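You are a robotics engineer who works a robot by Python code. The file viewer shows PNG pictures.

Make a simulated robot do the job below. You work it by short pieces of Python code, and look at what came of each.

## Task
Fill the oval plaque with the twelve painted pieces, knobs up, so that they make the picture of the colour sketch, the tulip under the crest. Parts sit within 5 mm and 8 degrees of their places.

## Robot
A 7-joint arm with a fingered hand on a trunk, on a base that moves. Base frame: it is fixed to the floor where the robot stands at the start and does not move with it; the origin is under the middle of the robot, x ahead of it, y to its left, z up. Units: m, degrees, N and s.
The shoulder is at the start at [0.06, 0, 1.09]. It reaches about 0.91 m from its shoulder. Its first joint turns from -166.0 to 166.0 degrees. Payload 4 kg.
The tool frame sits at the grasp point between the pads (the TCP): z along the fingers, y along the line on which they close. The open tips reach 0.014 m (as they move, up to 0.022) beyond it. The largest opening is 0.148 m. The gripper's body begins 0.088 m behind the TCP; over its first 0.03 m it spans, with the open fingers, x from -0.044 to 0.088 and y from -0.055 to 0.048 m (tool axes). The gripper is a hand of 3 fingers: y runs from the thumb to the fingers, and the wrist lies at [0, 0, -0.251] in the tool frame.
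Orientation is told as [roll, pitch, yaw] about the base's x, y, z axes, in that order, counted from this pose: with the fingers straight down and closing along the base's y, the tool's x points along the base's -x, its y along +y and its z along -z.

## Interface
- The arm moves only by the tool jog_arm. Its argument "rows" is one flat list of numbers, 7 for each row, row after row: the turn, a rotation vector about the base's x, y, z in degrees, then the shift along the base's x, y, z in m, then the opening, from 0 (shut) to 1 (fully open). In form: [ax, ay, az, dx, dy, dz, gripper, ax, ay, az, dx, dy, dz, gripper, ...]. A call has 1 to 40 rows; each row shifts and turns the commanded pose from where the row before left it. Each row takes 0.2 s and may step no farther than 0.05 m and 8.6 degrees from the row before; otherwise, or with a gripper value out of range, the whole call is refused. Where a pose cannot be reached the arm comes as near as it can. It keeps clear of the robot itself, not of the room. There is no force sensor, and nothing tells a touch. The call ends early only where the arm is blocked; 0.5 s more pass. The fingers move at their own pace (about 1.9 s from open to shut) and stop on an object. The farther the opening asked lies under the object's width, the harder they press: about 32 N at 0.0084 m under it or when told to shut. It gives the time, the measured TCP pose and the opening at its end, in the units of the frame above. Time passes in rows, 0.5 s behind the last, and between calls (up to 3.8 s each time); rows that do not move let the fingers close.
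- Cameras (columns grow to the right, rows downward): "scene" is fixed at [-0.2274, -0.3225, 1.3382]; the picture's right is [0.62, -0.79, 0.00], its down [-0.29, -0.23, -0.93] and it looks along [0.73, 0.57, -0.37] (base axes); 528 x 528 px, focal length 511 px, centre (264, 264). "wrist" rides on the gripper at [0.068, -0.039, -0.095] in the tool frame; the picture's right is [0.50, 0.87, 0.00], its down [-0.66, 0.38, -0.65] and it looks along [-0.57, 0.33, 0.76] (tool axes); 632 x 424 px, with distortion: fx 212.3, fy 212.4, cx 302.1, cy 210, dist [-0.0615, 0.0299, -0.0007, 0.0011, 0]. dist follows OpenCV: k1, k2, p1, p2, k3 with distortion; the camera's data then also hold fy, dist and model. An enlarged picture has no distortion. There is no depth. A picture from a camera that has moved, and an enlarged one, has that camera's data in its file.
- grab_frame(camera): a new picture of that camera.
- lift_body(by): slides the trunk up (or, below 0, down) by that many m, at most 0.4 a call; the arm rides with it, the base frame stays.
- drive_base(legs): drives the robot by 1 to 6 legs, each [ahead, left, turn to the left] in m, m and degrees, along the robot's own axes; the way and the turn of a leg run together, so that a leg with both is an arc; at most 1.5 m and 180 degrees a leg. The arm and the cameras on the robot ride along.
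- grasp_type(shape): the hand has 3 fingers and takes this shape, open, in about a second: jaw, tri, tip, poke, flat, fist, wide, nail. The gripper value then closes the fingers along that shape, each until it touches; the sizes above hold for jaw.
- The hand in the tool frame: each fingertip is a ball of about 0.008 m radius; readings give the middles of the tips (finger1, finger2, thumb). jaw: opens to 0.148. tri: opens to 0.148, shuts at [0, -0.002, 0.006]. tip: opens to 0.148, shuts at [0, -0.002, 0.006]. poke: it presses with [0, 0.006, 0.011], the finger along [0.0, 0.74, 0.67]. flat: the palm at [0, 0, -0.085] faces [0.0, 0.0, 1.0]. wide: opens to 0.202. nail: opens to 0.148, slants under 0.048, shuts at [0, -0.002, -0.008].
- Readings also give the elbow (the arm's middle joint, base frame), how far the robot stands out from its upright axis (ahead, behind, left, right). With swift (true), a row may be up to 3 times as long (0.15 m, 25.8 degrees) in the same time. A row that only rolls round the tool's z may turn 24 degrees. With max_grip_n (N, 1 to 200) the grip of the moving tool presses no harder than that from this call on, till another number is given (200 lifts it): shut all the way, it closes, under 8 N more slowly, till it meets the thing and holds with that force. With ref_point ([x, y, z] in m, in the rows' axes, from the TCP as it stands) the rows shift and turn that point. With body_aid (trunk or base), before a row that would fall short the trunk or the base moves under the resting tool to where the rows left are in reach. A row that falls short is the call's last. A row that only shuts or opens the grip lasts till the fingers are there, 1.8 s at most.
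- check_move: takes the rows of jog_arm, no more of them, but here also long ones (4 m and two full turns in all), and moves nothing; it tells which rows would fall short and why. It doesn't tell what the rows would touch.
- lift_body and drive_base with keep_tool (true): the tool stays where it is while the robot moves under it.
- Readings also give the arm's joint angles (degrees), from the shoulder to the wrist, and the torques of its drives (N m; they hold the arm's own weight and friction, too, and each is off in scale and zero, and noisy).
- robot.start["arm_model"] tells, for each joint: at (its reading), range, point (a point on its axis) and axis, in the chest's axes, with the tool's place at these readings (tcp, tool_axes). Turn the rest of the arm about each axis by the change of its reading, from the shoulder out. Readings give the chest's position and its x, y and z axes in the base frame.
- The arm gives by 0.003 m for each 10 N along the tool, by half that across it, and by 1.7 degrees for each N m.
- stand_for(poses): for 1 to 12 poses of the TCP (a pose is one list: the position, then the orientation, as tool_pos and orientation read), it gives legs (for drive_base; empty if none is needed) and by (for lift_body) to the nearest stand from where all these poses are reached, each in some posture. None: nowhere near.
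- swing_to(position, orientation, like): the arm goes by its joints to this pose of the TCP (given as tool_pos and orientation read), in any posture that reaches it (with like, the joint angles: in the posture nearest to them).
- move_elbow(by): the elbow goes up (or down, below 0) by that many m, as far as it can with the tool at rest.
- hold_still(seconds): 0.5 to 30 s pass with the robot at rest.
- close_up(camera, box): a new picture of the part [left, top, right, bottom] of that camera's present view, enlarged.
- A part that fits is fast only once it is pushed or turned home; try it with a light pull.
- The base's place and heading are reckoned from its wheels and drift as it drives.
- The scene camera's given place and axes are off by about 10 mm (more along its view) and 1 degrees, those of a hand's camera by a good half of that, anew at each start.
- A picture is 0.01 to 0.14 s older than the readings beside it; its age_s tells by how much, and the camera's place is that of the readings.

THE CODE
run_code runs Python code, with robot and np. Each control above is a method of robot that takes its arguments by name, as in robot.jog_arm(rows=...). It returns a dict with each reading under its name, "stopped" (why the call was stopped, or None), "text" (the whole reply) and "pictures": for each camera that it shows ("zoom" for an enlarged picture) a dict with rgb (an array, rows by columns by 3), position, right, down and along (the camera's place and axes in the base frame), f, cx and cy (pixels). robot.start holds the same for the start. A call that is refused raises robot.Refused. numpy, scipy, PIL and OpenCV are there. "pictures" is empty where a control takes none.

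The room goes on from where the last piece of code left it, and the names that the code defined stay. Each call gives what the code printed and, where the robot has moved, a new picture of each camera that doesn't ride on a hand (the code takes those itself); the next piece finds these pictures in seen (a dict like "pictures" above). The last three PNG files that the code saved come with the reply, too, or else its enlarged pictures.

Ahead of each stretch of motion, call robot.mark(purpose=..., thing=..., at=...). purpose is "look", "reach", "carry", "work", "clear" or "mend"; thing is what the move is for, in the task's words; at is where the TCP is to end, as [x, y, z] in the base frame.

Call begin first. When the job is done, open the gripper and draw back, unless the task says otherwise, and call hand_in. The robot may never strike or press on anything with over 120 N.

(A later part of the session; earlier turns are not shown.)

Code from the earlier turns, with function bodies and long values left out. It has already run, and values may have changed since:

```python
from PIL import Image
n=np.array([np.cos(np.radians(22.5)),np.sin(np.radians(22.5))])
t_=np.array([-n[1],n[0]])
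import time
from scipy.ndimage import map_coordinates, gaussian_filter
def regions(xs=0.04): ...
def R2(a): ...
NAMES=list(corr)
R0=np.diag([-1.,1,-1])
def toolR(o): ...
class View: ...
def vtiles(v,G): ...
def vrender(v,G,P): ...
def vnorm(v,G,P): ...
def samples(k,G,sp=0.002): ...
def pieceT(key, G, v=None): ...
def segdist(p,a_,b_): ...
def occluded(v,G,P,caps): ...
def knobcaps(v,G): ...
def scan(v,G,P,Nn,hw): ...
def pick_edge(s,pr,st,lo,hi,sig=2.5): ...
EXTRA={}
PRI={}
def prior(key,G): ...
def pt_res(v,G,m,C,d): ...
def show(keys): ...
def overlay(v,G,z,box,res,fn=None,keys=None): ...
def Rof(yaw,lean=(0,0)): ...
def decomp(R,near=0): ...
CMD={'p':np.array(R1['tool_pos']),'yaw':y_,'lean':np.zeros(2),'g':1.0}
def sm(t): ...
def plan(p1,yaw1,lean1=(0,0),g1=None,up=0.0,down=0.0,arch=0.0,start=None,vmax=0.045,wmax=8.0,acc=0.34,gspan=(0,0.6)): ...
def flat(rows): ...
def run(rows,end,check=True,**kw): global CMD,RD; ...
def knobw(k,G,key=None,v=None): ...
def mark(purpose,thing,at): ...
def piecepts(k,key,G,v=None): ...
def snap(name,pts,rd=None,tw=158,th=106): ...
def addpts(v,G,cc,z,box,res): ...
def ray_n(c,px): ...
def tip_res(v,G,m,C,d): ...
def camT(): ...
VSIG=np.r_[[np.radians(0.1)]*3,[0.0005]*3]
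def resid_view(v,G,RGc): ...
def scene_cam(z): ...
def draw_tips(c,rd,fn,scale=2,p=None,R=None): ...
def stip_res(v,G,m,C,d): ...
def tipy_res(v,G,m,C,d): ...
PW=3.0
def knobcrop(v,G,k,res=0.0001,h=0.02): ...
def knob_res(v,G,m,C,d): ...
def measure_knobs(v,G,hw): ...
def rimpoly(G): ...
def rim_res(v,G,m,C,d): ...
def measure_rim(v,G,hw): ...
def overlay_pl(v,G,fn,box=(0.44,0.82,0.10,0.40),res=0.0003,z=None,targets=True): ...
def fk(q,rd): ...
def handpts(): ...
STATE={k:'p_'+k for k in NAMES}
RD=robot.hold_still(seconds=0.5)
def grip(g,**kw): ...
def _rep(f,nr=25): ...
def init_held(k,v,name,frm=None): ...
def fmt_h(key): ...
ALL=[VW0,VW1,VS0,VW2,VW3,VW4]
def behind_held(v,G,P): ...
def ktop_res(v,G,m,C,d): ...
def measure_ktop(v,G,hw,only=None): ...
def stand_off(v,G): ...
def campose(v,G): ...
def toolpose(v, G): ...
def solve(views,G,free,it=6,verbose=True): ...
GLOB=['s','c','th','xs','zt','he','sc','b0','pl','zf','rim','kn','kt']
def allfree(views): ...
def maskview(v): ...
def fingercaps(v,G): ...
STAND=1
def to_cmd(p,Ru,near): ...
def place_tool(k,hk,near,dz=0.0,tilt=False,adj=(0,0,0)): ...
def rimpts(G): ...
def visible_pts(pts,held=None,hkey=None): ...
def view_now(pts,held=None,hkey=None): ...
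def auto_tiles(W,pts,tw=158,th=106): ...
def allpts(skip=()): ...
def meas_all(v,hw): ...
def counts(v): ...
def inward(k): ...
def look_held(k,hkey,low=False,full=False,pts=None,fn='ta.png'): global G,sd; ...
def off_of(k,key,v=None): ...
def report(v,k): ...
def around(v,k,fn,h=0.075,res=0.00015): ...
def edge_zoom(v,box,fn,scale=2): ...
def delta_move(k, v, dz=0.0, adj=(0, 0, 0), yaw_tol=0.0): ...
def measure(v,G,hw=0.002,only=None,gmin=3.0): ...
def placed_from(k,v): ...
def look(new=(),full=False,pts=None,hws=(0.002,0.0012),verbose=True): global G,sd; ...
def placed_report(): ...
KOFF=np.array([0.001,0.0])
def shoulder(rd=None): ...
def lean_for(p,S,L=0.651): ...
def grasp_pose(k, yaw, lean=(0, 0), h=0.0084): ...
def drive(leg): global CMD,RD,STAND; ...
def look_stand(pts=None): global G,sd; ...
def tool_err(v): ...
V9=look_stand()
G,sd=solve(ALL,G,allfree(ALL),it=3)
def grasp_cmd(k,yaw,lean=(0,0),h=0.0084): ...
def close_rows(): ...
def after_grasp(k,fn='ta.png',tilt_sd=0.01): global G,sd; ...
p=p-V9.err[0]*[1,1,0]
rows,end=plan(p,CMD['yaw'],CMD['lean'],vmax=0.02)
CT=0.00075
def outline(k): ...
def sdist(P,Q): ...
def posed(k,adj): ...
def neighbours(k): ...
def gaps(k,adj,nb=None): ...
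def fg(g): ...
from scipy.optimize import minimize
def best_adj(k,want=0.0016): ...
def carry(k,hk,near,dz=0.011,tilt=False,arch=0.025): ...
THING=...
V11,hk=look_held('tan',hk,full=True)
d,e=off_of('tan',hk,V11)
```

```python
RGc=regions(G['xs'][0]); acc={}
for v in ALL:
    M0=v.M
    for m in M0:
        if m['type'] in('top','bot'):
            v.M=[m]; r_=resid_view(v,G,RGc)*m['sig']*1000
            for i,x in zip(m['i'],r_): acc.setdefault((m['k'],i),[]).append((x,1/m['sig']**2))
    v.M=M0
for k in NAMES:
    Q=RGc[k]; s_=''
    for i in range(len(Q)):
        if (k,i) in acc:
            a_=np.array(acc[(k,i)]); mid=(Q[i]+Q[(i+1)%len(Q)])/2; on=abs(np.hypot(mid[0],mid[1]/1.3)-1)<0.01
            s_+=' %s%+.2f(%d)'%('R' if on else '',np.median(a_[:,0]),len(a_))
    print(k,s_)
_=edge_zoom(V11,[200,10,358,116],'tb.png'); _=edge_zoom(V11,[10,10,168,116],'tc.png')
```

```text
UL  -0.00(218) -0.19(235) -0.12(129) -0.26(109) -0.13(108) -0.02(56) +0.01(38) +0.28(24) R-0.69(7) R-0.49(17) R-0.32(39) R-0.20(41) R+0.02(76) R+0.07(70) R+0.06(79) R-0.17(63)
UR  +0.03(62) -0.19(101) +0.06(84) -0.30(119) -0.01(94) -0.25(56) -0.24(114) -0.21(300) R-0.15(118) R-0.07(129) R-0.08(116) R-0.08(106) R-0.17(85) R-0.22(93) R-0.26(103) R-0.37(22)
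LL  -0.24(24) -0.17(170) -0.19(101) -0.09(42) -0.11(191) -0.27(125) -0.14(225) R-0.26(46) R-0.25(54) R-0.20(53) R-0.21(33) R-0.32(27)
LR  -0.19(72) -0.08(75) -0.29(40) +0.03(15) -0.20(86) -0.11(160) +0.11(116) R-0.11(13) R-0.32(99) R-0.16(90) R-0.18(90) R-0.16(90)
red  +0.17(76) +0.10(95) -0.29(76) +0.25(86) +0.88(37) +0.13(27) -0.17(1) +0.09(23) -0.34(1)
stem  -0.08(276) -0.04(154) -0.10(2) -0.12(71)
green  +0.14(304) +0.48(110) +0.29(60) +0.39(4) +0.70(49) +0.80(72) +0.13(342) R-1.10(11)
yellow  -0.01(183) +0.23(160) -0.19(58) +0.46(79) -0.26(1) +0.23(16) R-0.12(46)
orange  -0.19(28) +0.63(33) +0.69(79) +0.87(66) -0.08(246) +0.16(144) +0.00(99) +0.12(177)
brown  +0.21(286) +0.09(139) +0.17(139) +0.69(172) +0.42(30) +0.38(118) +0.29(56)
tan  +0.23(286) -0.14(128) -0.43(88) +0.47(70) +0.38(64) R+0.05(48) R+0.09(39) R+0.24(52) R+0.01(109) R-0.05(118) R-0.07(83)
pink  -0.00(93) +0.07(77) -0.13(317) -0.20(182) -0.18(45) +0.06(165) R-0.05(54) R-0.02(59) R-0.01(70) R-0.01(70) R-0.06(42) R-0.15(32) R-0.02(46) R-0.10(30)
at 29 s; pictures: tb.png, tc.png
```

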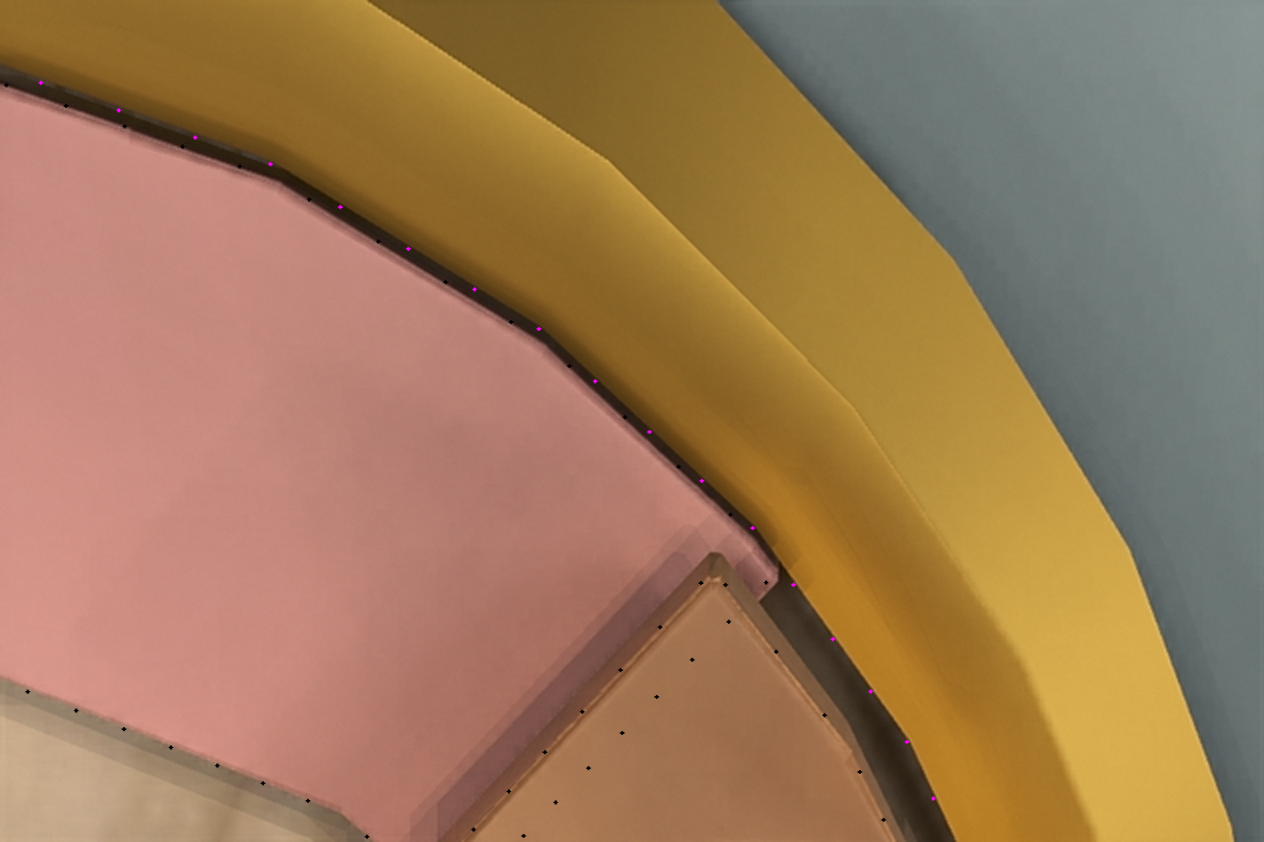

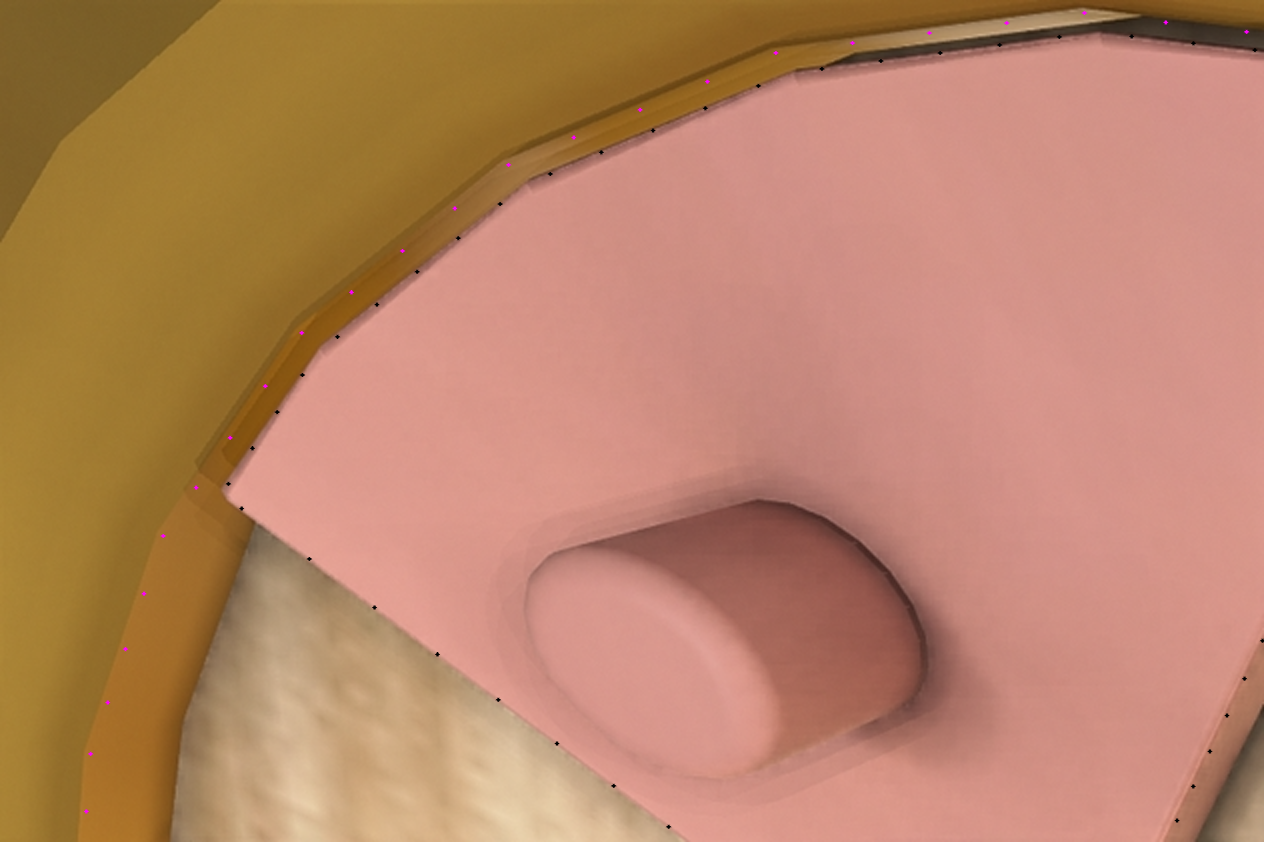

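```python
XS=float(G['xs'][0]); RGF=regions(XS); _regions=regions
def regions(xs=None): return RGF
GLOB=[k for k in GLOB if k!='xs']+['ch']
G['ch']=np.array([0.0004]); PRI['ch']=(G['ch'].copy(),np.array([0.0003]))
ONRIM={}
for k in NAMES:
    Q=RGF[k]; mid=(Q+np.roll(Q,-1,0))/2; ONRIM[k]=np.abs(np.hypot(mid[:,0],mid[:,1]/1.3)-1)<0.006
    G['e_'+k]=np.zeros(2*len(Q)); PRI['e_'+k]=(np.zeros(2*len(Q)),np.c_[np.where(ONRIM[k],0.0001,0.0004),np.where(ONRIM[k],0.0001,0.0003)].ravel())
def resid_view(v,G,RGc=None):
    C,Rc=campose(v,G); out=[]; nrm=0.1/G['s'][0]; ch=G['ch'][0]
    for m in v.M:
        d=np.c_[m['xy'],np.ones(len(m['xy']))]@Rc
        if m['type'] in('top','bot'):
            R,t=pieceT(m['key'],G,v); c=(C-t)@R; d=d@R; z=0 if m['type']=='top' else -G['th'][0]
            q=(c+d*((z-c[2])/d[:,2])[:,None])[:,:2]
            Q=RGF[m['k']]*G['s'][0]; E=np.roll(Q,-1,0)-Q; L2=np.sum(E*E,1); No=np.c_[E[:,1],-E[:,0]]/np.sqrt(L2)[:,None]; i=m['i']
            sl=np.sum(d[:,:2]*No[i],1)/d[:,2]      # >0: the side faces the camera
            app=(np.where(sl>0,ch*sl,-ch*np.minimum(1,-sl)) if m['type']=='top' else -ch*np.minimum(1,np.abs(sl)))
            e=G['e_'+m['k']].reshape(-1,2)[i]; tt=2*np.sum((q-Q[i])*E[i],1)/L2[i]-1
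            out.append((np.sum((q-Q[i])*No[i],1)+G['c'][0]-app-e[:,0]-e[:,1]*tt)/m['sig']*nrm)
        else: out.append(EXTRA[m['type']](v,G,m,C,d))
    return np.concatenate(out) if out else np.zeros(0)
def samples(k,G,sp=0.002):
    Q=RGF[k]; s=G['s'][0]; out=[]; e=G['e_'+k].reshape(-1,2); E=np.roll(Q,-1,0)-Q; E=E/np.linalg.norm(E,axis=1)[:,None]
    turn=np.arctan2(np.roll(E,1,0)[:,0]*E[:,1]-np.roll(E,1,0)[:,1]*E[:,0],np.sum(np.roll(E,1,0)*E,1)); cut=0.0015+0.001*np.tan(np.clip(turn,0,2.6)/2)
    for i in range(len(Q)):
        a_,b_=Q[i]*s,Q[(i+1)%len(Q)]*s; L=np.linalg.norm(b_-a_); c0,c1=cut[i],cut[(i+1)%len(Q)]
        if L<c0+c1+0.001: continue
        d=E[i]; no=np.array([d[1],-d[0]]); tt=np.linspace(c0,L-c1,max(1,int((L-c0-c1)/sp)+1))
        P=a_+tt[:,None]*d+no*(e[i,0]+e[i,1]*(2*tt/L-1)-G['c'][0])[:,None]
        out.append(np.c_[P,np.tile([*no,i],(len(tt),1))])
    return np.vstack(out)
def outline(k):
    Q=RGF[k]*G['s'][0]; E=np.roll(Q,-1,0)-Q; No=np.c_[E[:,1],-E[:,0]]/np.linalg.norm(E,axis=1)[:,None]; e=G['e_'+k].reshape(-1,2)
    o0=e[:,0]-e[:,1]-G['c'][0]; o1=np.roll(e[:,0]+e[:,1]-G['c'][0],1); Np=np.roll(No,1,0); out=[]
    for j in range(len(Q)):
        A_=np.array([No[j],Np[j]])
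        out.append(Q[j]+(np.linalg.solve(A_,[o0[j],o1[j]]) if No[j]@Np[j]<0.85 else (No[j]+Np[j])/(1+No[j]@Np[j])*(o0[j]+o1[j])/2))
    return np.array(out)
_measure=measure
def measure(v,G,hw=0.002,only=None,gmin=3.0):
    _measure(v,G,hw,only,gmin); C,Rc=campose(v,G)
    for m in v.M:
        if m['type'] in('top','bot') and np.ndim(m['sig'])==0:
            R,t=pieceT(m['key'],G,v); d=np.c_[m['xy'],np.ones(len(m['xy']))]@Rc@R; c=(C-t)@R; depth=-c[2]/d[:,2]; D=d/np.linalg.norm(d,axis=1)[:,None]
            Q=RGF[m['k']]; E=np.roll(Q,-1,0)-Q; No=(np.c_[E[:,1],-E[:,0]]/np.linalg.norm(E,axis=1)[:,None])[m['i']]
            fs=np.sqrt(1+(np.sum(D[:,:2]*No,1)/D[:,2])**2)
            m['sig']=np.hypot(0.0001,1.0*depth/v.f*fs)*(1 if m['type']=='top' else 1.4)
def measure_rimtop(v,G,hw):
    # the top edge of the inner wall, seen from near by
    v.M=[m for m in v.M if not m.get('rt')]; C,Rc=campose(v,G); Q=rimpoly(G); E=np.roll(Q,-1,0)-Q; No=np.c_[E[:,1],-E[:,0]]/np.linalg.norm(E,axis=1)[:,None]
    I=np.repeat(np.arange(40),6); q=Q[I]+E[I]*np.tile(np.linspace(0.12,0.88,6),40)[:,None]; Rp=R2(G['pl'][2])
    Nn=np.c_[No[I]@Rp.T,np.zeros(240)]; P=np.c_[q@Rp.T+G['pl'][:2],np.full(240,G['zf'][0]+G['rim'][2])]
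    s,pr,st=scan(v,G,P,Nn,hw); gold=lambda x:(x[...,2]<0.55*x[...,0])&(x[...,1]>0.55*x[...,0])&(x[...,0]>70)
    e,g,ok,i=pick_edge(s,pr,st,np.full(240,-hw),np.full(240,hw)); ii=np.arange(240); ins=pr[ii,np.clip(i-6,0,None)]; out=pr[ii,np.clip(i+6,None,len(s)-1)]
    D=C-P; dist=np.linalg.norm(D,axis=1); sl=-np.sum(D*Nn,1)/D[:,2]
    ok&=(g>2.5)&(dist<0.25)&((P-C)@Rc[2]>0.02)&~occluded(v,G,P,fingercaps(v,G)+knobcaps(v,G))&gold(out)&(sl>-1.2)
    ok&=np.where(sl>0.25,gold(ins)|(ins.sum(1)<out.sum(1)*0.7),(sl<0)&(~gold(ins)))
    if v.held: ok&=~behind_held(v,G,P)
    if ok.sum()>3: v.M.append(dict(type='rim',rt=True,xy=vnorm(v,G,(P+e[:,None]*Nn)[ok]),i=I[ok],up=np.ones(ok.sum()),sig=np.hypot(0.00012,dist[ok]/v.f)))
_measure_rim=measure_rim
def measure_rim(v,G,hw):
    if v.kind!='wrist': return 0
    r_=_measure_rim(v,G,hw); C,_=campose(v,G)
    for m in v.M:
        if m['type']=='rim':
            D=np.r_[G['pl'][:2],G['zf'][0]]-C; m['sig']=np.hypot(0.00025,1.3*np.linalg.norm(D)/v.f*np.linalg.norm(D)/abs(D[2]))
    if hw<=0.0015: measure_rimtop(v,G,min(hw,0.001))
    return r_
import inspect
def solve(views,G,free,it=6,verbose=True):
    G={k:np.array(x,float) for k,x in G.items()}; free=list(dict.fromkeys(free))
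    idx={}; o=0
    for k in free: idx[k]=slice(o,o+len(G[k])); o+=len(G[k])
    def deps(v):
        ds={'s','c','ch','th','zt','zf','he','b%d'%v.stand,'v_'+v.name,'pl','rim','kn','kt'}
        if v.kind=='scene': ds|={'sc','v_w2'}
        for m in v.M:
            if 'key' in m: ds.add(m['key'])
            if m['type'] in('top','bot'): ds.add('e_'+m['k'])
            if 'key' in m and (m['key'][0] in 'hf' or m['type'] not in ('top','bot')): ds.add('k_'+m['k'])
        return [k for k in free if k in ds]
    def part(v,k):
        if k[:2] in('p_','q_','h_','f_'): return [m.get('key')==k for m in v.M]
        if k[:2]=='k_': return [m.get('k')==k[2:] for m in v.M]
        if k[:2]=='e_': return [m.get('k')==k[2:] and m['type'] in('top','bot') for m in v.M]
        if k in('pl','rim'): return [m['type']=='rim' for m in v.M]
        if k in('kn','kt'): return [m['type'] in('knob','ktop') for m in v.M]
        return [True]*len(v.M)
    JC={}
    for itn in range(it):
        H=np.eye(o)*1e-3; b=np.zeros(o)
        for vi,v in enumerate(views):
            if not v.M or not deps(v): continue
            M0=v.M; rs_=[]
            for m in M0: v.M=[m]; rs_.append(resid_view(v,G))
            v.M=M0; r0=np.concatenate(rs_); ln=[len(x) for x in rs_]; w_=1/(1+(r0/2)**2)
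            if vi not in JC or len(views)==1:
                cols=[];J=[]
                try:
                    for k in deps(v):
                        v.M=M0; pm=part(v,k); mask=np.repeat(pm,ln); v.M=[m for m,x in zip(M0,pm) if x]
                        for j in range(len(G[k])):
                            G[k][j]+=1e-6; col=np.zeros(len(r0)); col[mask]=(resid_view(v,G)-r0[mask])/1e-6; G[k][j]-=1e-6; J.append(col); cols.append(idx[k].start+j)
                finally: v.M=M0
                JC[vi]=(np.array(J).T,cols)
            J,cols=JC[vi]; H[np.ix_(cols,cols)]+=J.T@(J*w_[:,None]); b[cols]-=J.T@(w_*r0)
        for k in free:
            r0=prior(k,G)
            if len(r0):
                sg=np.broadcast_to(PRI[k][1] if k in PRI else VSIG,r0.shape); ii=np.arange(o)[idx[k]]; H[ii,ii]+=(PW/sg)**2; b[ii]-=PW**2*r0/sg
        dx=np.linalg.solve(H,b)
        for k in free: G[k]+=dx[idx[k]]
    sd=np.sqrt(np.diag(np.linalg.inv(H)))*PW; G_sd={k:sd[idx[k]] for k in free}
    if verbose:
        for v in views[-6:]:
            r0=resid_view(v,G)
            if len(r0): print(v.name,len(r0),'med',np.median(np.abs(r0)).round(2),'out',(np.abs(r0)>3).mean().round(2),end=' | ')
        print()
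    return G,G_sd
GLOB+=['e_'+k for k in NAMES]
VSIG=np.r_[[np.radians(0.1)]*3,[0.0007]*3]
for v in ALL:
    if v.held: key=v.state[v.held]; PRI[key]=(np.r_[0.0005,-0.0003,G[key][2],-0.0148,PRI[key][0][4:]*(v.held=='tan')],np.array([0.001,0.001,0.1,0.0005,0.015,0.015]))
t0=time.time()
for hw in (0.0012,0.001):
    for v in ALL: meas_all(v,hw)
    G,sd=solve(ALL,G,allfree(ALL),it=6)
show(['s','c','ch','th','zt','zf','rim','pl','he','kt']); print(time.time()-t0)
for k in NAMES: print(k,(G['e_'+k].reshape(-1,2)[~ONRIM[k],0]*1000).round(2))
print(counts(V11),fmt_h(hk)); report(V11,'tan'); placed_report()
d,e=off_of('pink','q_pink'); print('pink gaps',fg(gaps('pink',(d[0],d[1],e[2]))))
_=edge_zoom(V11,[200,10,358,116],'tb.png'); _=edge_zoom(V11,[10,10,168,116],'tc.png')
```

```text
w6 1097 med 0.13 out 0.0 | w7 1089 med 0.13 out 0.0 | w8 1175 med 0.13 out 0.0 | w9 641 med 0.3 out 0.02 | w10 519 med 0.37 out 0.01 | w11 285 med 0.17 out 0.02 | 
w6 1030 med 0.12 out 0.0 | w7 1023 med 0.13 out 0.0 | w8 1103 med 0.12 out 0.0 | w9 666 med 0.31 out 0.01 | w10 529 med 0.36 out 0.01 | w11 289 med 0.18 out 0.01 | 
s [0.1004] +- [0.00031]
c [0.00091] +- [8.e-05]
ch [0.00027] +- [6.e-05]
th [0.00766] +- [9.e-05]
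zt [0.817] +- [0.00033]
zf [0.80727] +- [0.00037]
rim [ 4.00e-05 -4.20e-04  6.94e-03] +- [3.8e-04 4.4e-04 9.0e-05]
pl [ 0.48367  0.45636 -0.95724] +- [0.00049 0.00043 0.00435]
he [-0.0015   0.00993 -0.01161  0.00332  0.00183  0.0049 ] +- [0.00058 0.00101 0.00107 0.00021 0.00023 0.00031]
kt [0.00585 0.01608] +- [6.e-05 8.e-05]
39.39057230949402
UL [-0.09 -0.34 -0.15  0.   -0.2  -0.26 -0.21 -0.12  0.02]
UR [ 0.09 -0.4  -0.18 -0.37 -0.    0.   -0.22  0.   -0.29 -0.28]
LL [-0.12 -0.21 -0.19 -0.09 -0.13 -0.23 -0.14]
LR [-0.26 -0.17 -0.34 -0.07 -0.22 -0.13 -0.19]
red [ 0.46  0.3  -0.19  0.28  0.77  0.23  0.    0.19  0.  ]
stem [-0.07 -0.07  0.   -0.07 -0.07]
green [ 0.5   0.48 -0.04 -0.01 -0.13  0.44  0.43]
yellow [ 0.29  0.29 -0.19  0.    0.31 -0.03  0.04  0.22]
orange [-0.19  0.63  0.3   0.44 -0.08  0.54  0.46  0.33]
brown [0.5  0.19 0.3  0.46 0.16 0.29 0.22]
tan [ 0.63 -0.32 -0.33  0.35  0.33]
pink [ 0.1   0.16 -0.16 -0.29 -0.17  0.15]
{'tan': 72, 'pink': 89, 'rim': 128} h_tan_w11 knob xyz mm [ -0.26  -0.95 -14.62] yaw -93.57 tilt [-0.03 -1.4 ]
tool-cmd mm [ 0.03 -3.56  1.6 ] yaw -0.16 lean [ 0.03 -0.13] view corr [ 0.3 -0.  -0.1 -0.5  0.6 -0.5]
piece off its place (puzzle axes) mm [ 4.69 -1.19 13.32] deg [0.11 0.14 0.51]
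   pink off mm [-0.57 -0.45] deg 0.03 sd [0.0005 0.0005 0.0038]
pink gaps {'rim': -0.09}
at 29 s; pictures: tb.png, tc.png
```

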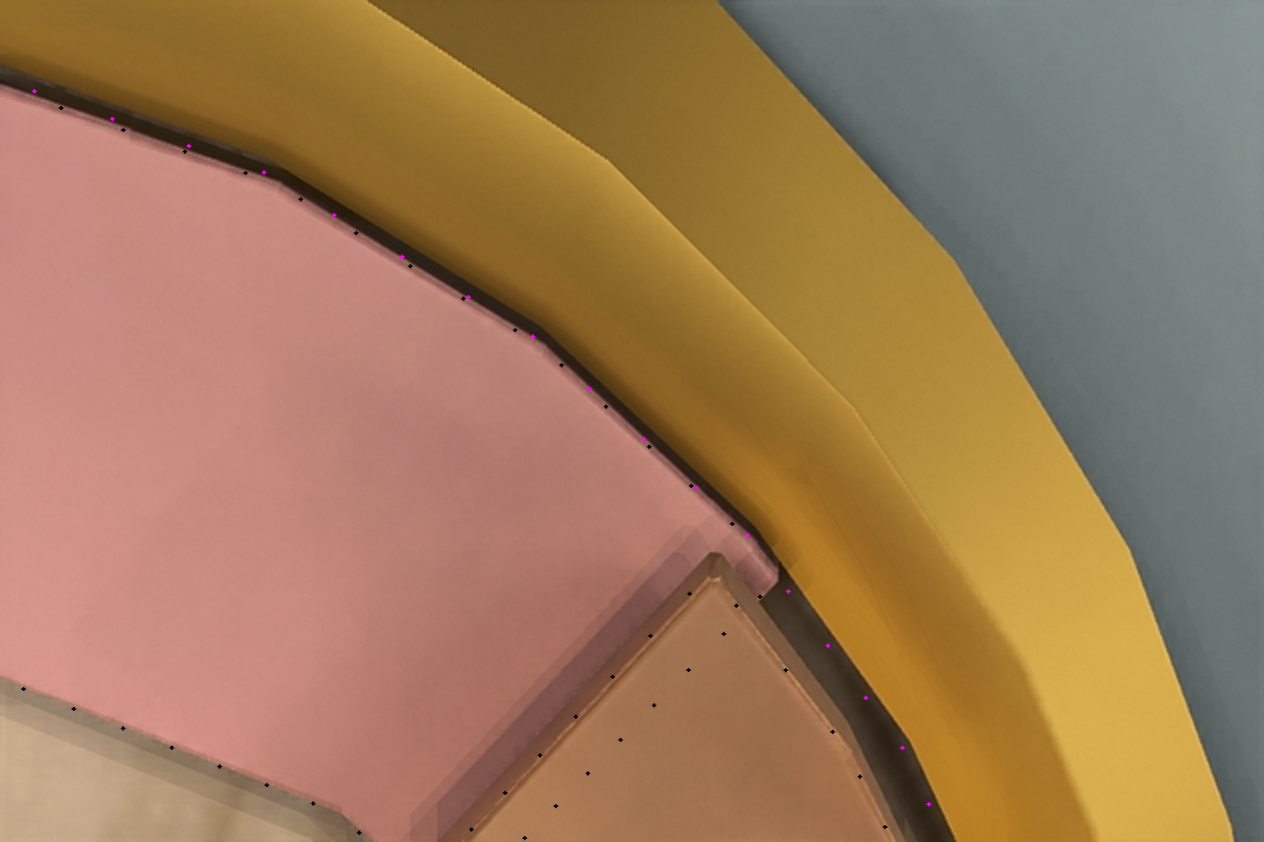

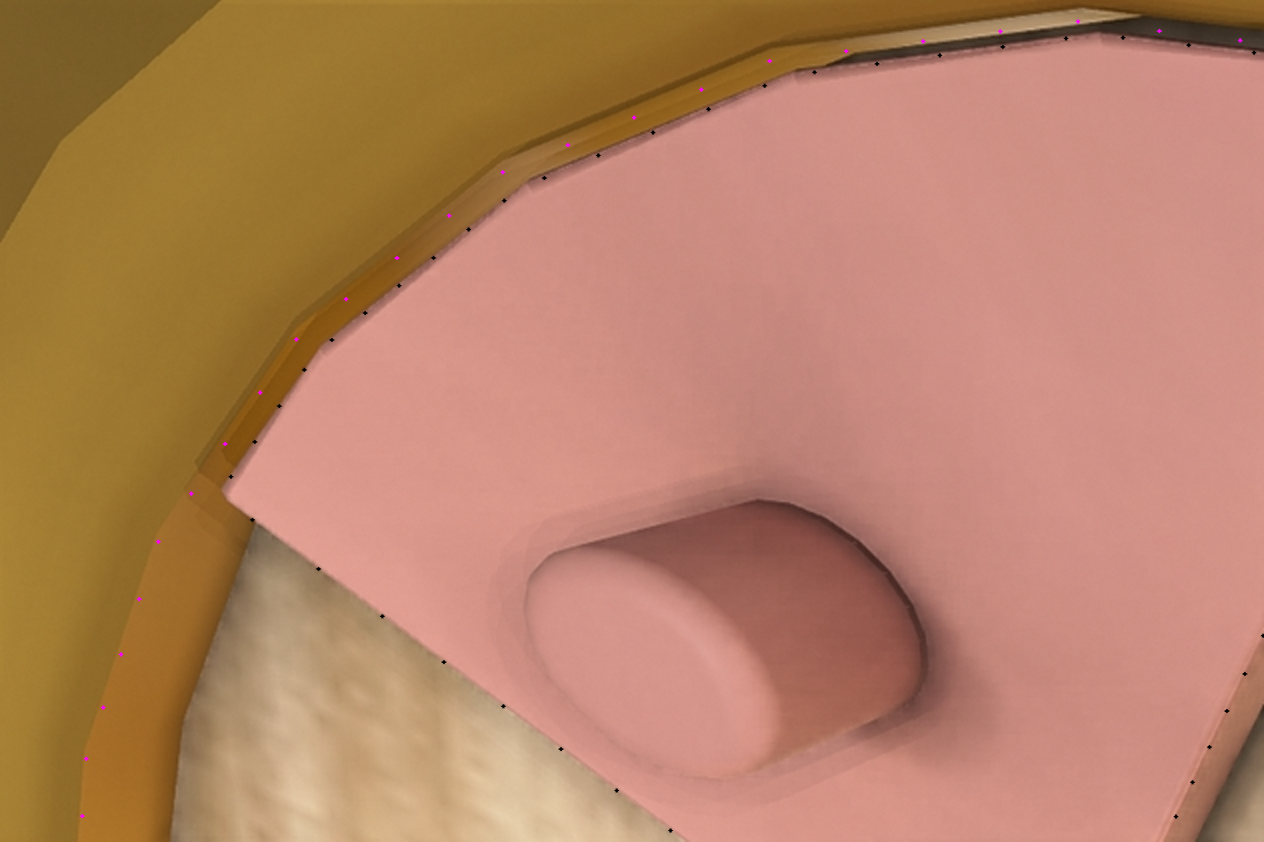

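```python
def measure_rimtop(v,G,hw):
    v.M=[m for m in v.M if not m.get('rt')]; C,Rc=campose(v,G); Q=rimpoly(G); E=np.roll(Q,-1,0)-Q; No=np.c_[E[:,1],-E[:,0]]/np.linalg.norm(E,axis=1)[:,None]
    I=np.repeat(np.arange(40),6); q=Q[I]+E[I]*np.tile(np.linspace(0.12,0.88,6),40)[:,None]; Rp=R2(G['pl'][2])
    Nn=np.c_[No[I]@Rp.T,np.zeros(240)]; P=np.c_[q@Rp.T+G['pl'][:2],np.full(240,G['zf'][0]+G['rim'][2])]
    D=C-P; dist=np.linalg.norm(D,axis=1); sl=-np.sum(D*Nn,1)/D[:,2]
    sel=(dist<0.25)&((P-C)@Rc[2]>0.02)&~occluded(v,G,P,fingercaps(v,G)+knobcaps(v,G))&(sl>-1.2)
    if v.held and sel.any(): sel&=~behind_held(v,G,P)
    if sel.sum()<4: return
    I,Nn,P,dist,sl=I[sel],Nn[sel],P[sel],dist[sel],sl[sel]
    s,pr,st=scan(v,G,P,Nn,hw); prs=gaussian_filter(pr,(0,1.5,0))
    gold=(prs[...,2]<0.55*prs[...,0])&(prs[...,1]>0.58*prs[...,0])&(prs[...,1]<0.95*prs[...,0])&(prs[...,0]>70)
    g=np.linalg.norm(gaussian_filter(np.gradient(pr,axis=1),(0,2,0)),axis=2)*2
    pk=np.zeros_like(gold); pk[:,1:-1]=(g[:,1:-1]>=g[:,:-2])&(g[:,1:-1]>=g[:,2:])&(g[:,1:-1]>2.5)
    gout=np.roll(gold,-5,1)&np.roll(gold,-8,1); gin=np.roll(gold,5,1); br=prs.sum(2); darker=np.roll(br,4,1)<0.75*np.roll(br,-5,1)
    # wall seen from inside: gold on both sides; seen from above or outside: dark gap or floor inside
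    cand=pk&gout&(np.abs(s)[None]<=hw)&np.where((sl>0.3)[:,None],gin|darker,np.where((sl<0.03)[:,None],darker|(~gin&(sl<-0.0)[:,None]&(np.roll(prs[...,1]/(prs[...,0]+1e-6),5,1)>0.78)&(np.roll(prs[...,2]/(prs[...,0]+1e-6),5,1)<0.85)),False))
    sc_=np.where(cand,g,0); i=np.argmax(sc_,1); ok=(sc_.max(1)>0)&(pr.sum(2).min(1)>3); e=s[i]
    if ok.sum()>3: v.M.append(dict(type='rim',rt=True,xy=vnorm(v,G,(P+e[:,None]*Nn)[ok]),i=I[ok],up=np.ones(ok.sum()),sig=np.hypot(0.00012,dist[ok]/v.f)))
PRI['rim']=(np.array([0,0,0.007]),np.array([0.0001,0.0001,0.001]))
G['rim'][:2]=0
for hw in (0.0012,0.001):
    for v in ALL: meas_all(v,hw)
    G,sd=solve(ALL,G,allfree(ALL),it=6)
show(['s','c','ch','th','zt','zf','rim','pl'])
for v in ALL:
    M0=v.M
    for m in M0:
        if m['type']=='rim': v.M=[m]; r_=resid_view(v,G)*m['sig']*1000; print(v.name,'top' if m.get('rt') else 'floor',len(r_),'edges',sorted(set(m['i'].tolist())),'med',np.median(r_).round(2),np.std(r_).round(2))
    v.M=M0
print(counts(V11),fmt_h(hk)); report(V11,'tan'); placed_report()
d,e=off_of('pink','q_pink'); print('pink gaps',fg(gaps('pink',(d[0],d[1],e[2]))))
adj=best_adj('tan'); print(adj*1000,fg(gaps('tan',adj)),fg(gaps('tan',(0,0,0))))
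_=edge_zoom(V11,[200,10,358,116],'tb.png')
```

```text
w6 1051 med 0.13 out 0.0 | w7 1042 med 0.13 out 0.0 | w8 1160 med 0.14 out 0.0 | w9 663 med 0.32 out 0.02 | w10 531 med 0.38 out 0.01 | w11 317 med 0.2 out 0.02 | 
w6 1013 med 0.13 out 0.0 | w7 1019 med 0.14 out 0.0 | w8 1116 med 0.13 out 0.01 | w9 669 med 0.3 out 0.01 | w10 535 med 0.35 out 0.02 | w11 322 med 0.24 out 0.02 | 
s [0.10032] +- [0.00018]
c [0.00085] +- [5.e-05]
ch [0.00026] +- [6.e-05]
th [0.00764] +- [9.e-05]
zt [0.81698] +- [0.00033]
zf [0.8073] +- [0.00036]
rim [1.00e-05 1.00e-05 6.98e-03] +- [9.e-05 9.e-05 8.e-05]
pl [ 0.48333  0.45615 -0.95728] +- [0.00047 0.00041 0.0034 ]
w0 floor 88 edges [0, 1, 2, 3, 4, 5, 6, 7, 8, 34, 35, 36, 37, 38, 39] med 0.2 0.3
w1 floor 240 edges [0, 1, 2, 3, 4, 5, 6, 7, 8, 9, 10, 11, 12, 13, 14, 15, 16, 17, 18, 19, 20, 21, 22, 23, 24, 25, 26, 27, 28, 29, 30, 31, 32, 33, 34, 35, 36, 37, 38, 39] med 0.08 0.2
w2 floor 47 edges [22, 23, 32, 33, 34, 35, 36, 37, 38, 39] med -0.13 0.16
w5 floor 46 edges [4, 5, 6, 7, 8, 9, 10, 11, 28] med -0.06 0.13
w5 top 7 edges [4, 5] med -0.02 0.06
w6 floor 46 edges [3, 4, 5, 6, 7, 8, 9, 37, 38, 39] med 0.02 0.12
w6 top 33 edges [3, 4, 5, 6, 37, 38, 39] med -0.04 0.05
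w7 floor 46 edges [3, 4, 5, 6, 7, 8, 9, 37, 38, 39] med 0.04 0.13
w7 top 35 edges [3, 4, 5, 6, 37, 38, 39] med -0.06 0.16
w8 floor 46 edges [0, 4, 5, 6, 7, 8, 37, 38, 39] med 0.02 0.08
w8 top 64 edges [0, 4, 5, 6, 29, 30, 31, 32, 35, 37, 38, 39] med 0.01 0.27
w11 floor 89 edges [0, 1, 2, 3, 4, 5, 6, 13, 14, 15, 16, 17, 18, 37, 38, 39] med -0.01 0.06
w11 top 73 edges [0, 1, 2, 17, 18, 22, 26, 27, 29, 30, 31, 35, 36, 37, 39] med 0.06 0.11
{'tan': 72, 'pink': 88, 'rim': 162} h_tan_w11 knob xyz mm [ -0.29  -0.96 -14.59] yaw -93.58 tilt [-0.1 -1.4]
tool-cmd mm [ 0.06 -3.58  1.57] yaw -0.15 lean [-0.01 -0.13] view corr [-0.4 -0.   0.1 -0.6  0.7 -0.5]
piece off its place (puzzle axes) mm [ 4.65 -0.86 13.32] deg [0.01 0.12 0.53]
   pink off mm [-0.54  0.02] deg 0.02 sd [0.0005 0.0004 0.0038]
pink gaps {'rim': 0.73}
[ -0.40276124   1.51172466 -14.01723247] {'rim': 1.4, 'pink': 1.4} {'rim': 0.86, 'pink': 0.46}
at 29 s; pictures: tb.png
```

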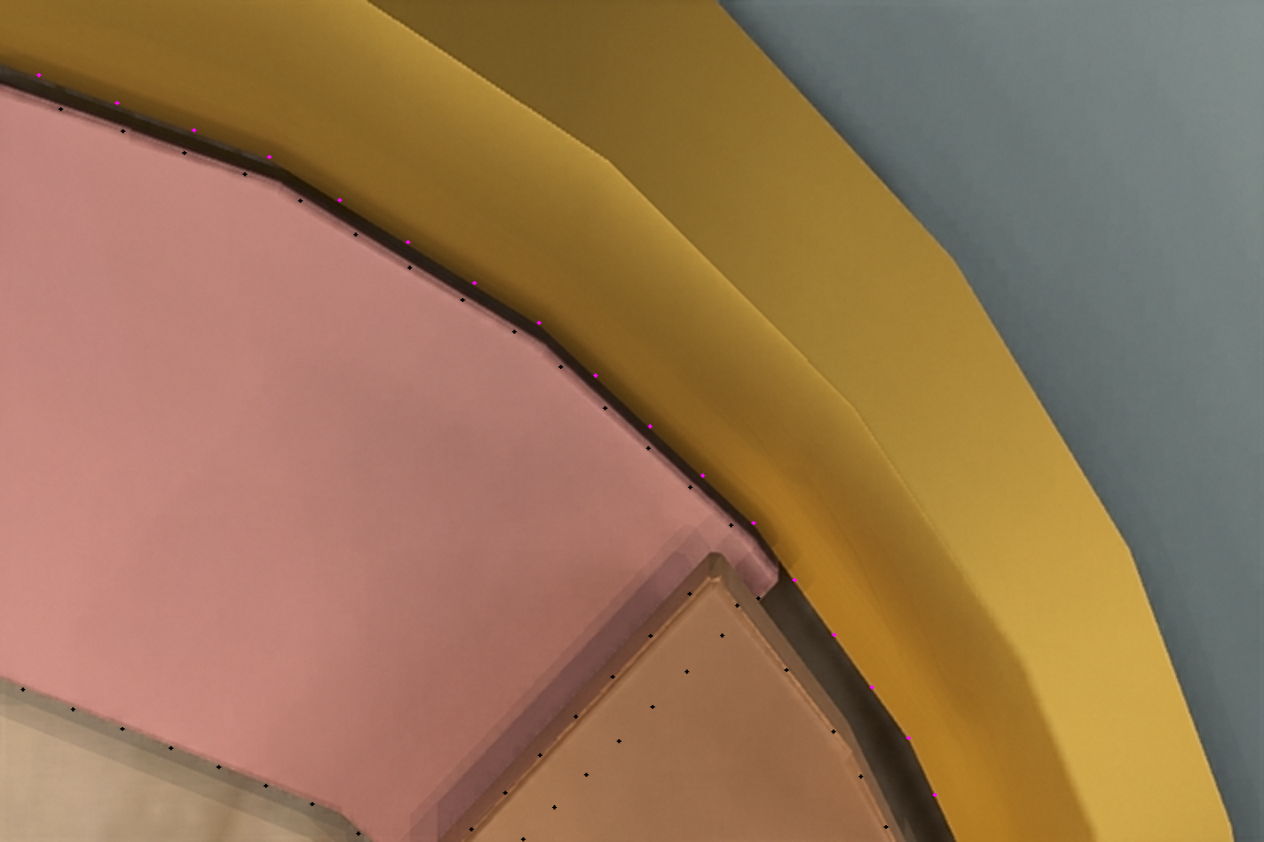

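```python
def final_adj(k):
    nb=neighbours(k); fut={k2:outline(k2) for k2 in NAMES if k2!=k and k2 not in nb}
    def cost(x):
        a_=(x[0]/1000,x[1]/1000,x[2]/50); g=np.array(list(gaps(k,a_,nb).values())+[1.0])*1000; gf=gaps(k,a_,fut); gf.pop('rim',None); gf=np.array(list(gf.values())+[1.0])*1000
        return 20*np.sum(np.maximum(0.55-g,0)**2)+np.sum(np.maximum(1.8-gf,0)**2)+0.15*(x@x)
    x=minimize(cost,np.zeros(3),method='Nelder-Mead',options=dict(initial_simplex=np.vstack([np.zeros(3),0.4*np.eye(3)]),xatol=0.01,fatol=1e-4)).x
    a_=np.array([x[0]/1000,x[1]/1000,x[2]/50]); print('final adj mm',(a_[:2]*1000).round(2),'deg',np.degrees(a_[2]).round(2),fg(gaps(k,a_,nb)),'future',fg(gaps(k,a_,fut))); return a_
def lower(k,v,adj,dz=0.0003):
    p,y=delta_move(k,v,dz=dz,adj=adj); d,e=off_of(k,v.state[k],v); print('delta mm',((p-CMD['p'])*1000).round(2),'deg',round(y-CMD['yaw'],2))
    r1,e1=plan(p+[0,0,min(0.0095,d[2])-dz],y,CMD['lean'],vmax=0.008); r2,e2=plan(p,y,CMD['lean'],start=e1,vmax=0.005)
    run(np.vstack([r1,r2]),e2)
def status(k,v):
    d,e=off_of(k,v.state[k],v); print('gaps now',fg(gaps(k,(d[0],d[1],e[2]))),'torques',RD['joint torques'])
lower('tan',V11,adj)
V12,hk=look_held('tan',hk); status('tan',V12); fa=final_adj('tan')
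```

```text
delta mm [ -0.97   5.49 -13.02] deg -1.33
t 30.7 rows 8 stopped None pos [0.3854, 0.451, 0.8298] err mm [-1.7 -4.1  1.5] yaw 37.7 dyaw -0.42 dlean [ 0.   -0.16] grip 0.0098 J [-45.0, 55.8, 1.1, 71.7, 0.3, 51.5, -58.5]
   tips [[0.0113, 0.0059, 0.006], [-0.0075, 0.0052, 0.0062], [0.0001, -0.0131, 0.0047]] chest [0.132, -0.1199, 1.0887]
w12 251 med 0.17 out 0.0 | 
{'tan': 37, 'pink': 90, 'rim': 124}
h_tan_w12 knob xyz mm [ -0.09  -0.99 -14.72] yaw -94.54 tilt [-0.33 -1.61] sd [0.0004 0.0003 0.0054 0.0005 0.016  0.0095]
tool-cmd mm [-0.25 -3.41  1.81] yaw -0.34 lean [ 0.01 -0.15] view corr [ 0.6 -0.6 -0.5 -0.6  0.7  0.8]
piece off its place (puzzle axes) mm [-0.71  1.53  0.41] deg [-0.26 -0.08 -1.95]
gaps now {'rim': 0.64, 'pink': 1.76} torques [-0.12, -19.62, -0.27, -5.89, 0.09, -0.07, 0.07]
final adj mm [-0.19 -0.24] deg 0.0 {'rim': 0.55, 'pink': 0.58} future {'rim': 0.55, 'LL': 1.77, 'brown': 1.76}
at 31 s; pictures: scene, ta.png
```

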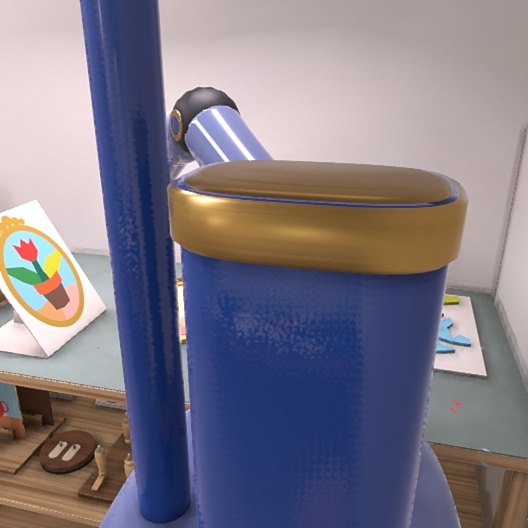

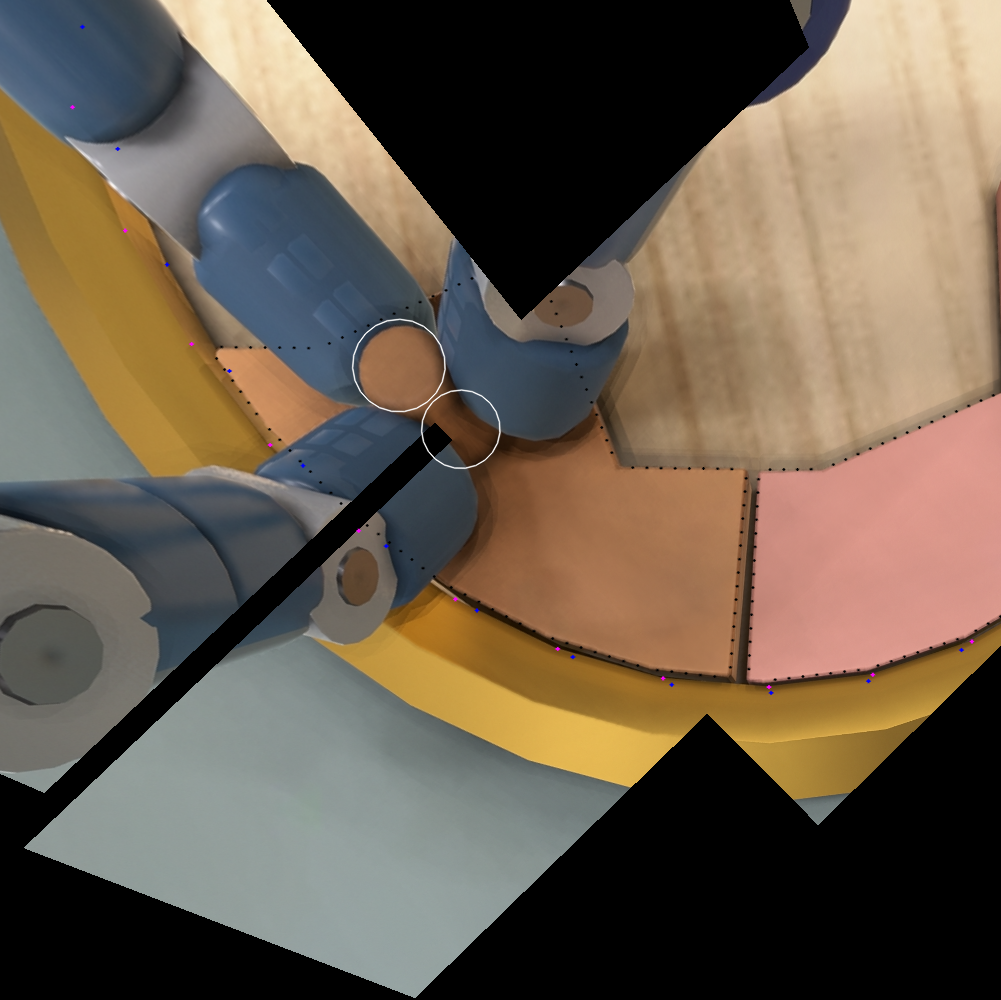

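```python
def slide(k,v,fa,dz=0.0001):
    p,y=delta_move(k,v,dz=dz,adj=fa); p[2]=max(p[2],CMD['p'][2]-0.0012); p[2]=min(p[2],CMD['p'][2]); print('delta mm',((p-CMD['p'])*1000).round(2),'deg',round(y-CMD['yaw'],2))
    rows,end=plan(p,y,CMD['lean'],vmax=0.004); run(rows,end)
def release(k,v,fa=None,full=True):
    mark('clear',THING[k],CMD['p']+[0,0,0.03]); grip(0.2)
    placed_from(k,v)
    if fa is not None:
        th_=G['pl'][2]+fa[2]; kb=R2(G['pl'][2])@(G['k_'+k]+fa[:2])+G['pl'][:2]; G['q_'+k]=np.r_[kb-R2(th_)@G['k_'+k],th_]; PRI['q_'+k]=(G['q_'+k].copy(),np.array([0.01,0.01,0.1]))
    v2=look([k],full=full,hws=(0.0016,0.0012)); tool_err(v2); placed_report()
    d,e=off_of(k,'q_'+k); print('gaps',fg(gaps(k,(d[0],d[1],e[2])))); around(v2,k,'ta.png'); return v2
slide('tan',V12,fa)
V13=release('tan',V12,fa)
```

```text
delta mm [-1.15 -1.45 -0.31] deg 1.96
t 31.6 rows 3 stopped None pos [0.3854, 0.4515, 0.8286] err mm [-0.5 -2.2  0.6] yaw 39.61 dyaw -0.47 dlean [ 0.11 -0.27] grip 0.01 J [-44.8, 55.7, 1.6, 72.0, -0.1, 51.3, -60.0]
   tips [[0.0097, 0.0059, 0.0049], [-0.0082, 0.0045, 0.0056], [0.0004, -0.0119, 0.005]] chest [0.1321, -0.1199, 1.0887]
t 33.1 rows 1 stopped None pos [0.3852, 0.4502, 0.8275] err mm [-0.7 -3.5 -0.5] yaw 39.6 dyaw -0.47 dlean [ 0.05 -0.06] grip 0.0302 J [-44.8, 55.7, 1.6, 72.1, -0.1, 51.3, -60.0]
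   tips [[0.0198, 0.0103, 0.0064], [-0.0208, 0.0124, 0.006], [0.0005, -0.0242, 0.0064]] chest [0.1321, -0.1199, 1.0887]
w8 1116 med 0.13 out 0.01 | w9 669 med 0.3 out 0.01 | w10 535 med 0.35 out 0.02 | w11 322 med 0.2 out 0.02 | w12 251 med 0.15 out 0.0 | w13 298 med 0.23 out 0.0 | 
{'tan': 52, 'pink': 102, 'rim': 144}
tool-cmd mm [-0.39 -3.42  1.04] yaw -0.46 lean [-0.   -0.14] view corr [ 0.6 -0.8 -0.1 -0.1 -0.1  0.1]
   tan off mm [-0.78  1.05] deg -1.71 sd [0.0005 0.0006 0.0061]
   pink off mm [-0.45  0.07] deg 0.16 sd [0.0005 0.0004 0.0036]
gaps {'rim': 0.32, 'pink': 1.84}
at 33 s; pictures: scene, ta.png
```

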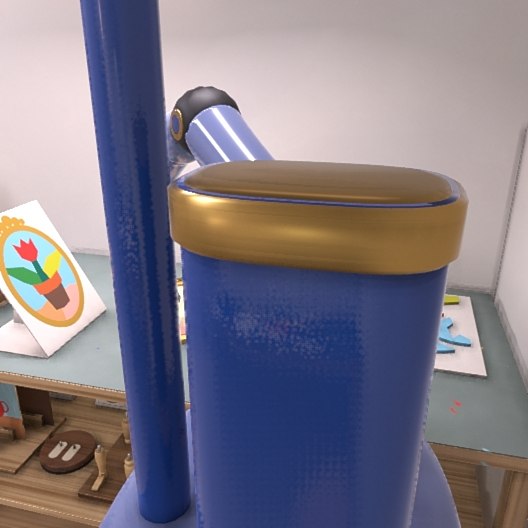

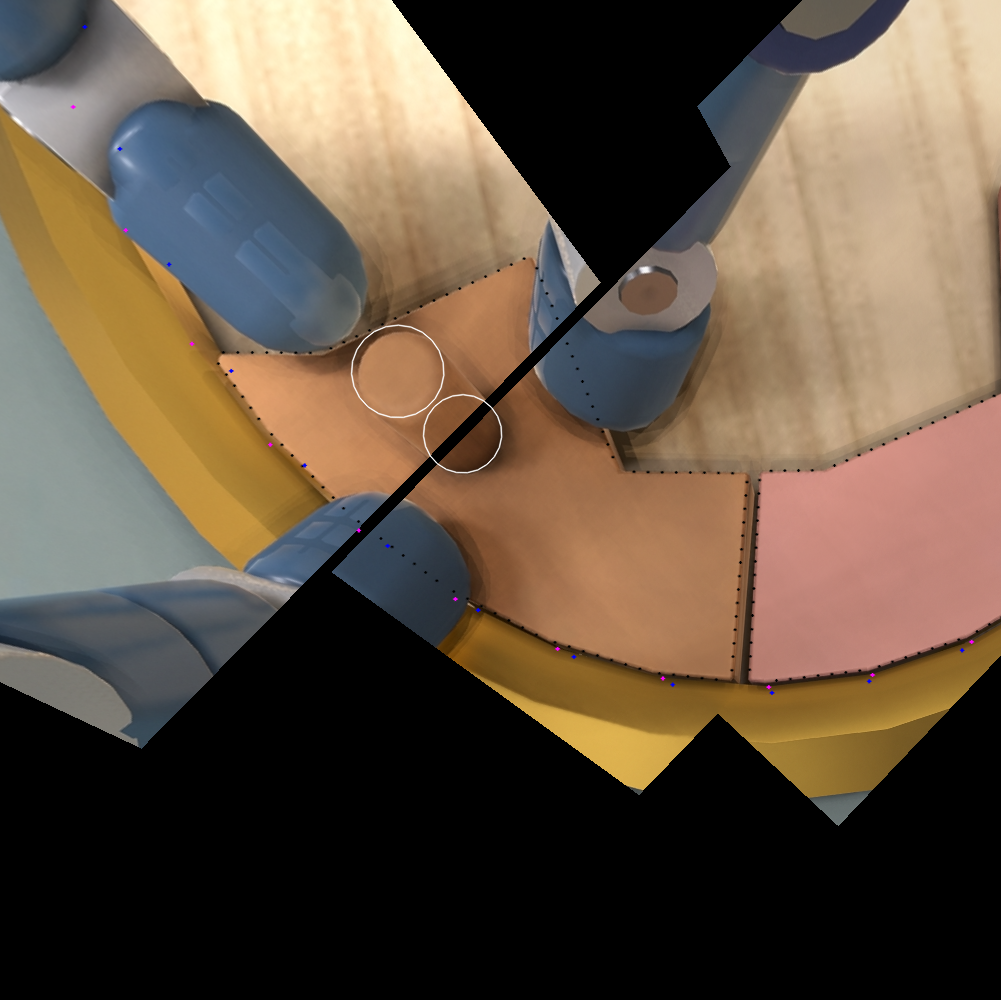

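```python
S_=shoulder(); ln=lean_for(knobw('yellow',G)+[0,0,0.04],S_,L=0.652); print(ln,np.linalg.norm(ln))
ERR=np.array([0.0,-0.002,0.0008])
p,y,l=grasp_cmd('yellow',-22,ln); p=p-ERR
mark('reach',THING['yellow'],p)
rows,end=plan(p+[0,0,0.028],y,l,g1=0.17,up=0.028,down=0.008,arch=0.02,gspan=(0.3,0.6)); run(rows,end)
V14=look(hws=(0.003,0.0015)); tool_err(V14)
Image.fromarray(V14.W['rgb']).save('w1.png')
_=overlay(V14,G,G['zt'][0],(0.70,0.90,-0.42,-0.22),0.0002,'ta.png')
```

```text
[ 1.49246285 -9.28076261] 9.4
t 37.3 rows 19 stopped None pos [0.8677, 0.0125, 0.8588] err mm [-1.6 -3.4 -0.6] yaw -22.58 dyaw -0.62 dlean [-0.22  0.18] grip 0.0247 J [11.3, 70.6, -11.6, 37.2, 12.1, 63.8, -62.5]
   tips [[0.0181, 0.0093, 0.0059], [-0.0181, 0.0096, 0.0062], [0.0006, -0.0216, 0.0059]] chest [0.1321, -0.1198, 1.0891]
w14 183 med 0.58 out 0.01 | 
{'UL': 13, 'red': 59, 'yellow': 111}
tool-cmd mm [-1.78 -2.56  0.24] yaw -0.45 lean [-0.14  0.15] view corr [ 0.6  0.5  0.9 -0.7 -0.3  0. ]
at 37 s; pictures: scene, w1.png, ta.png
```

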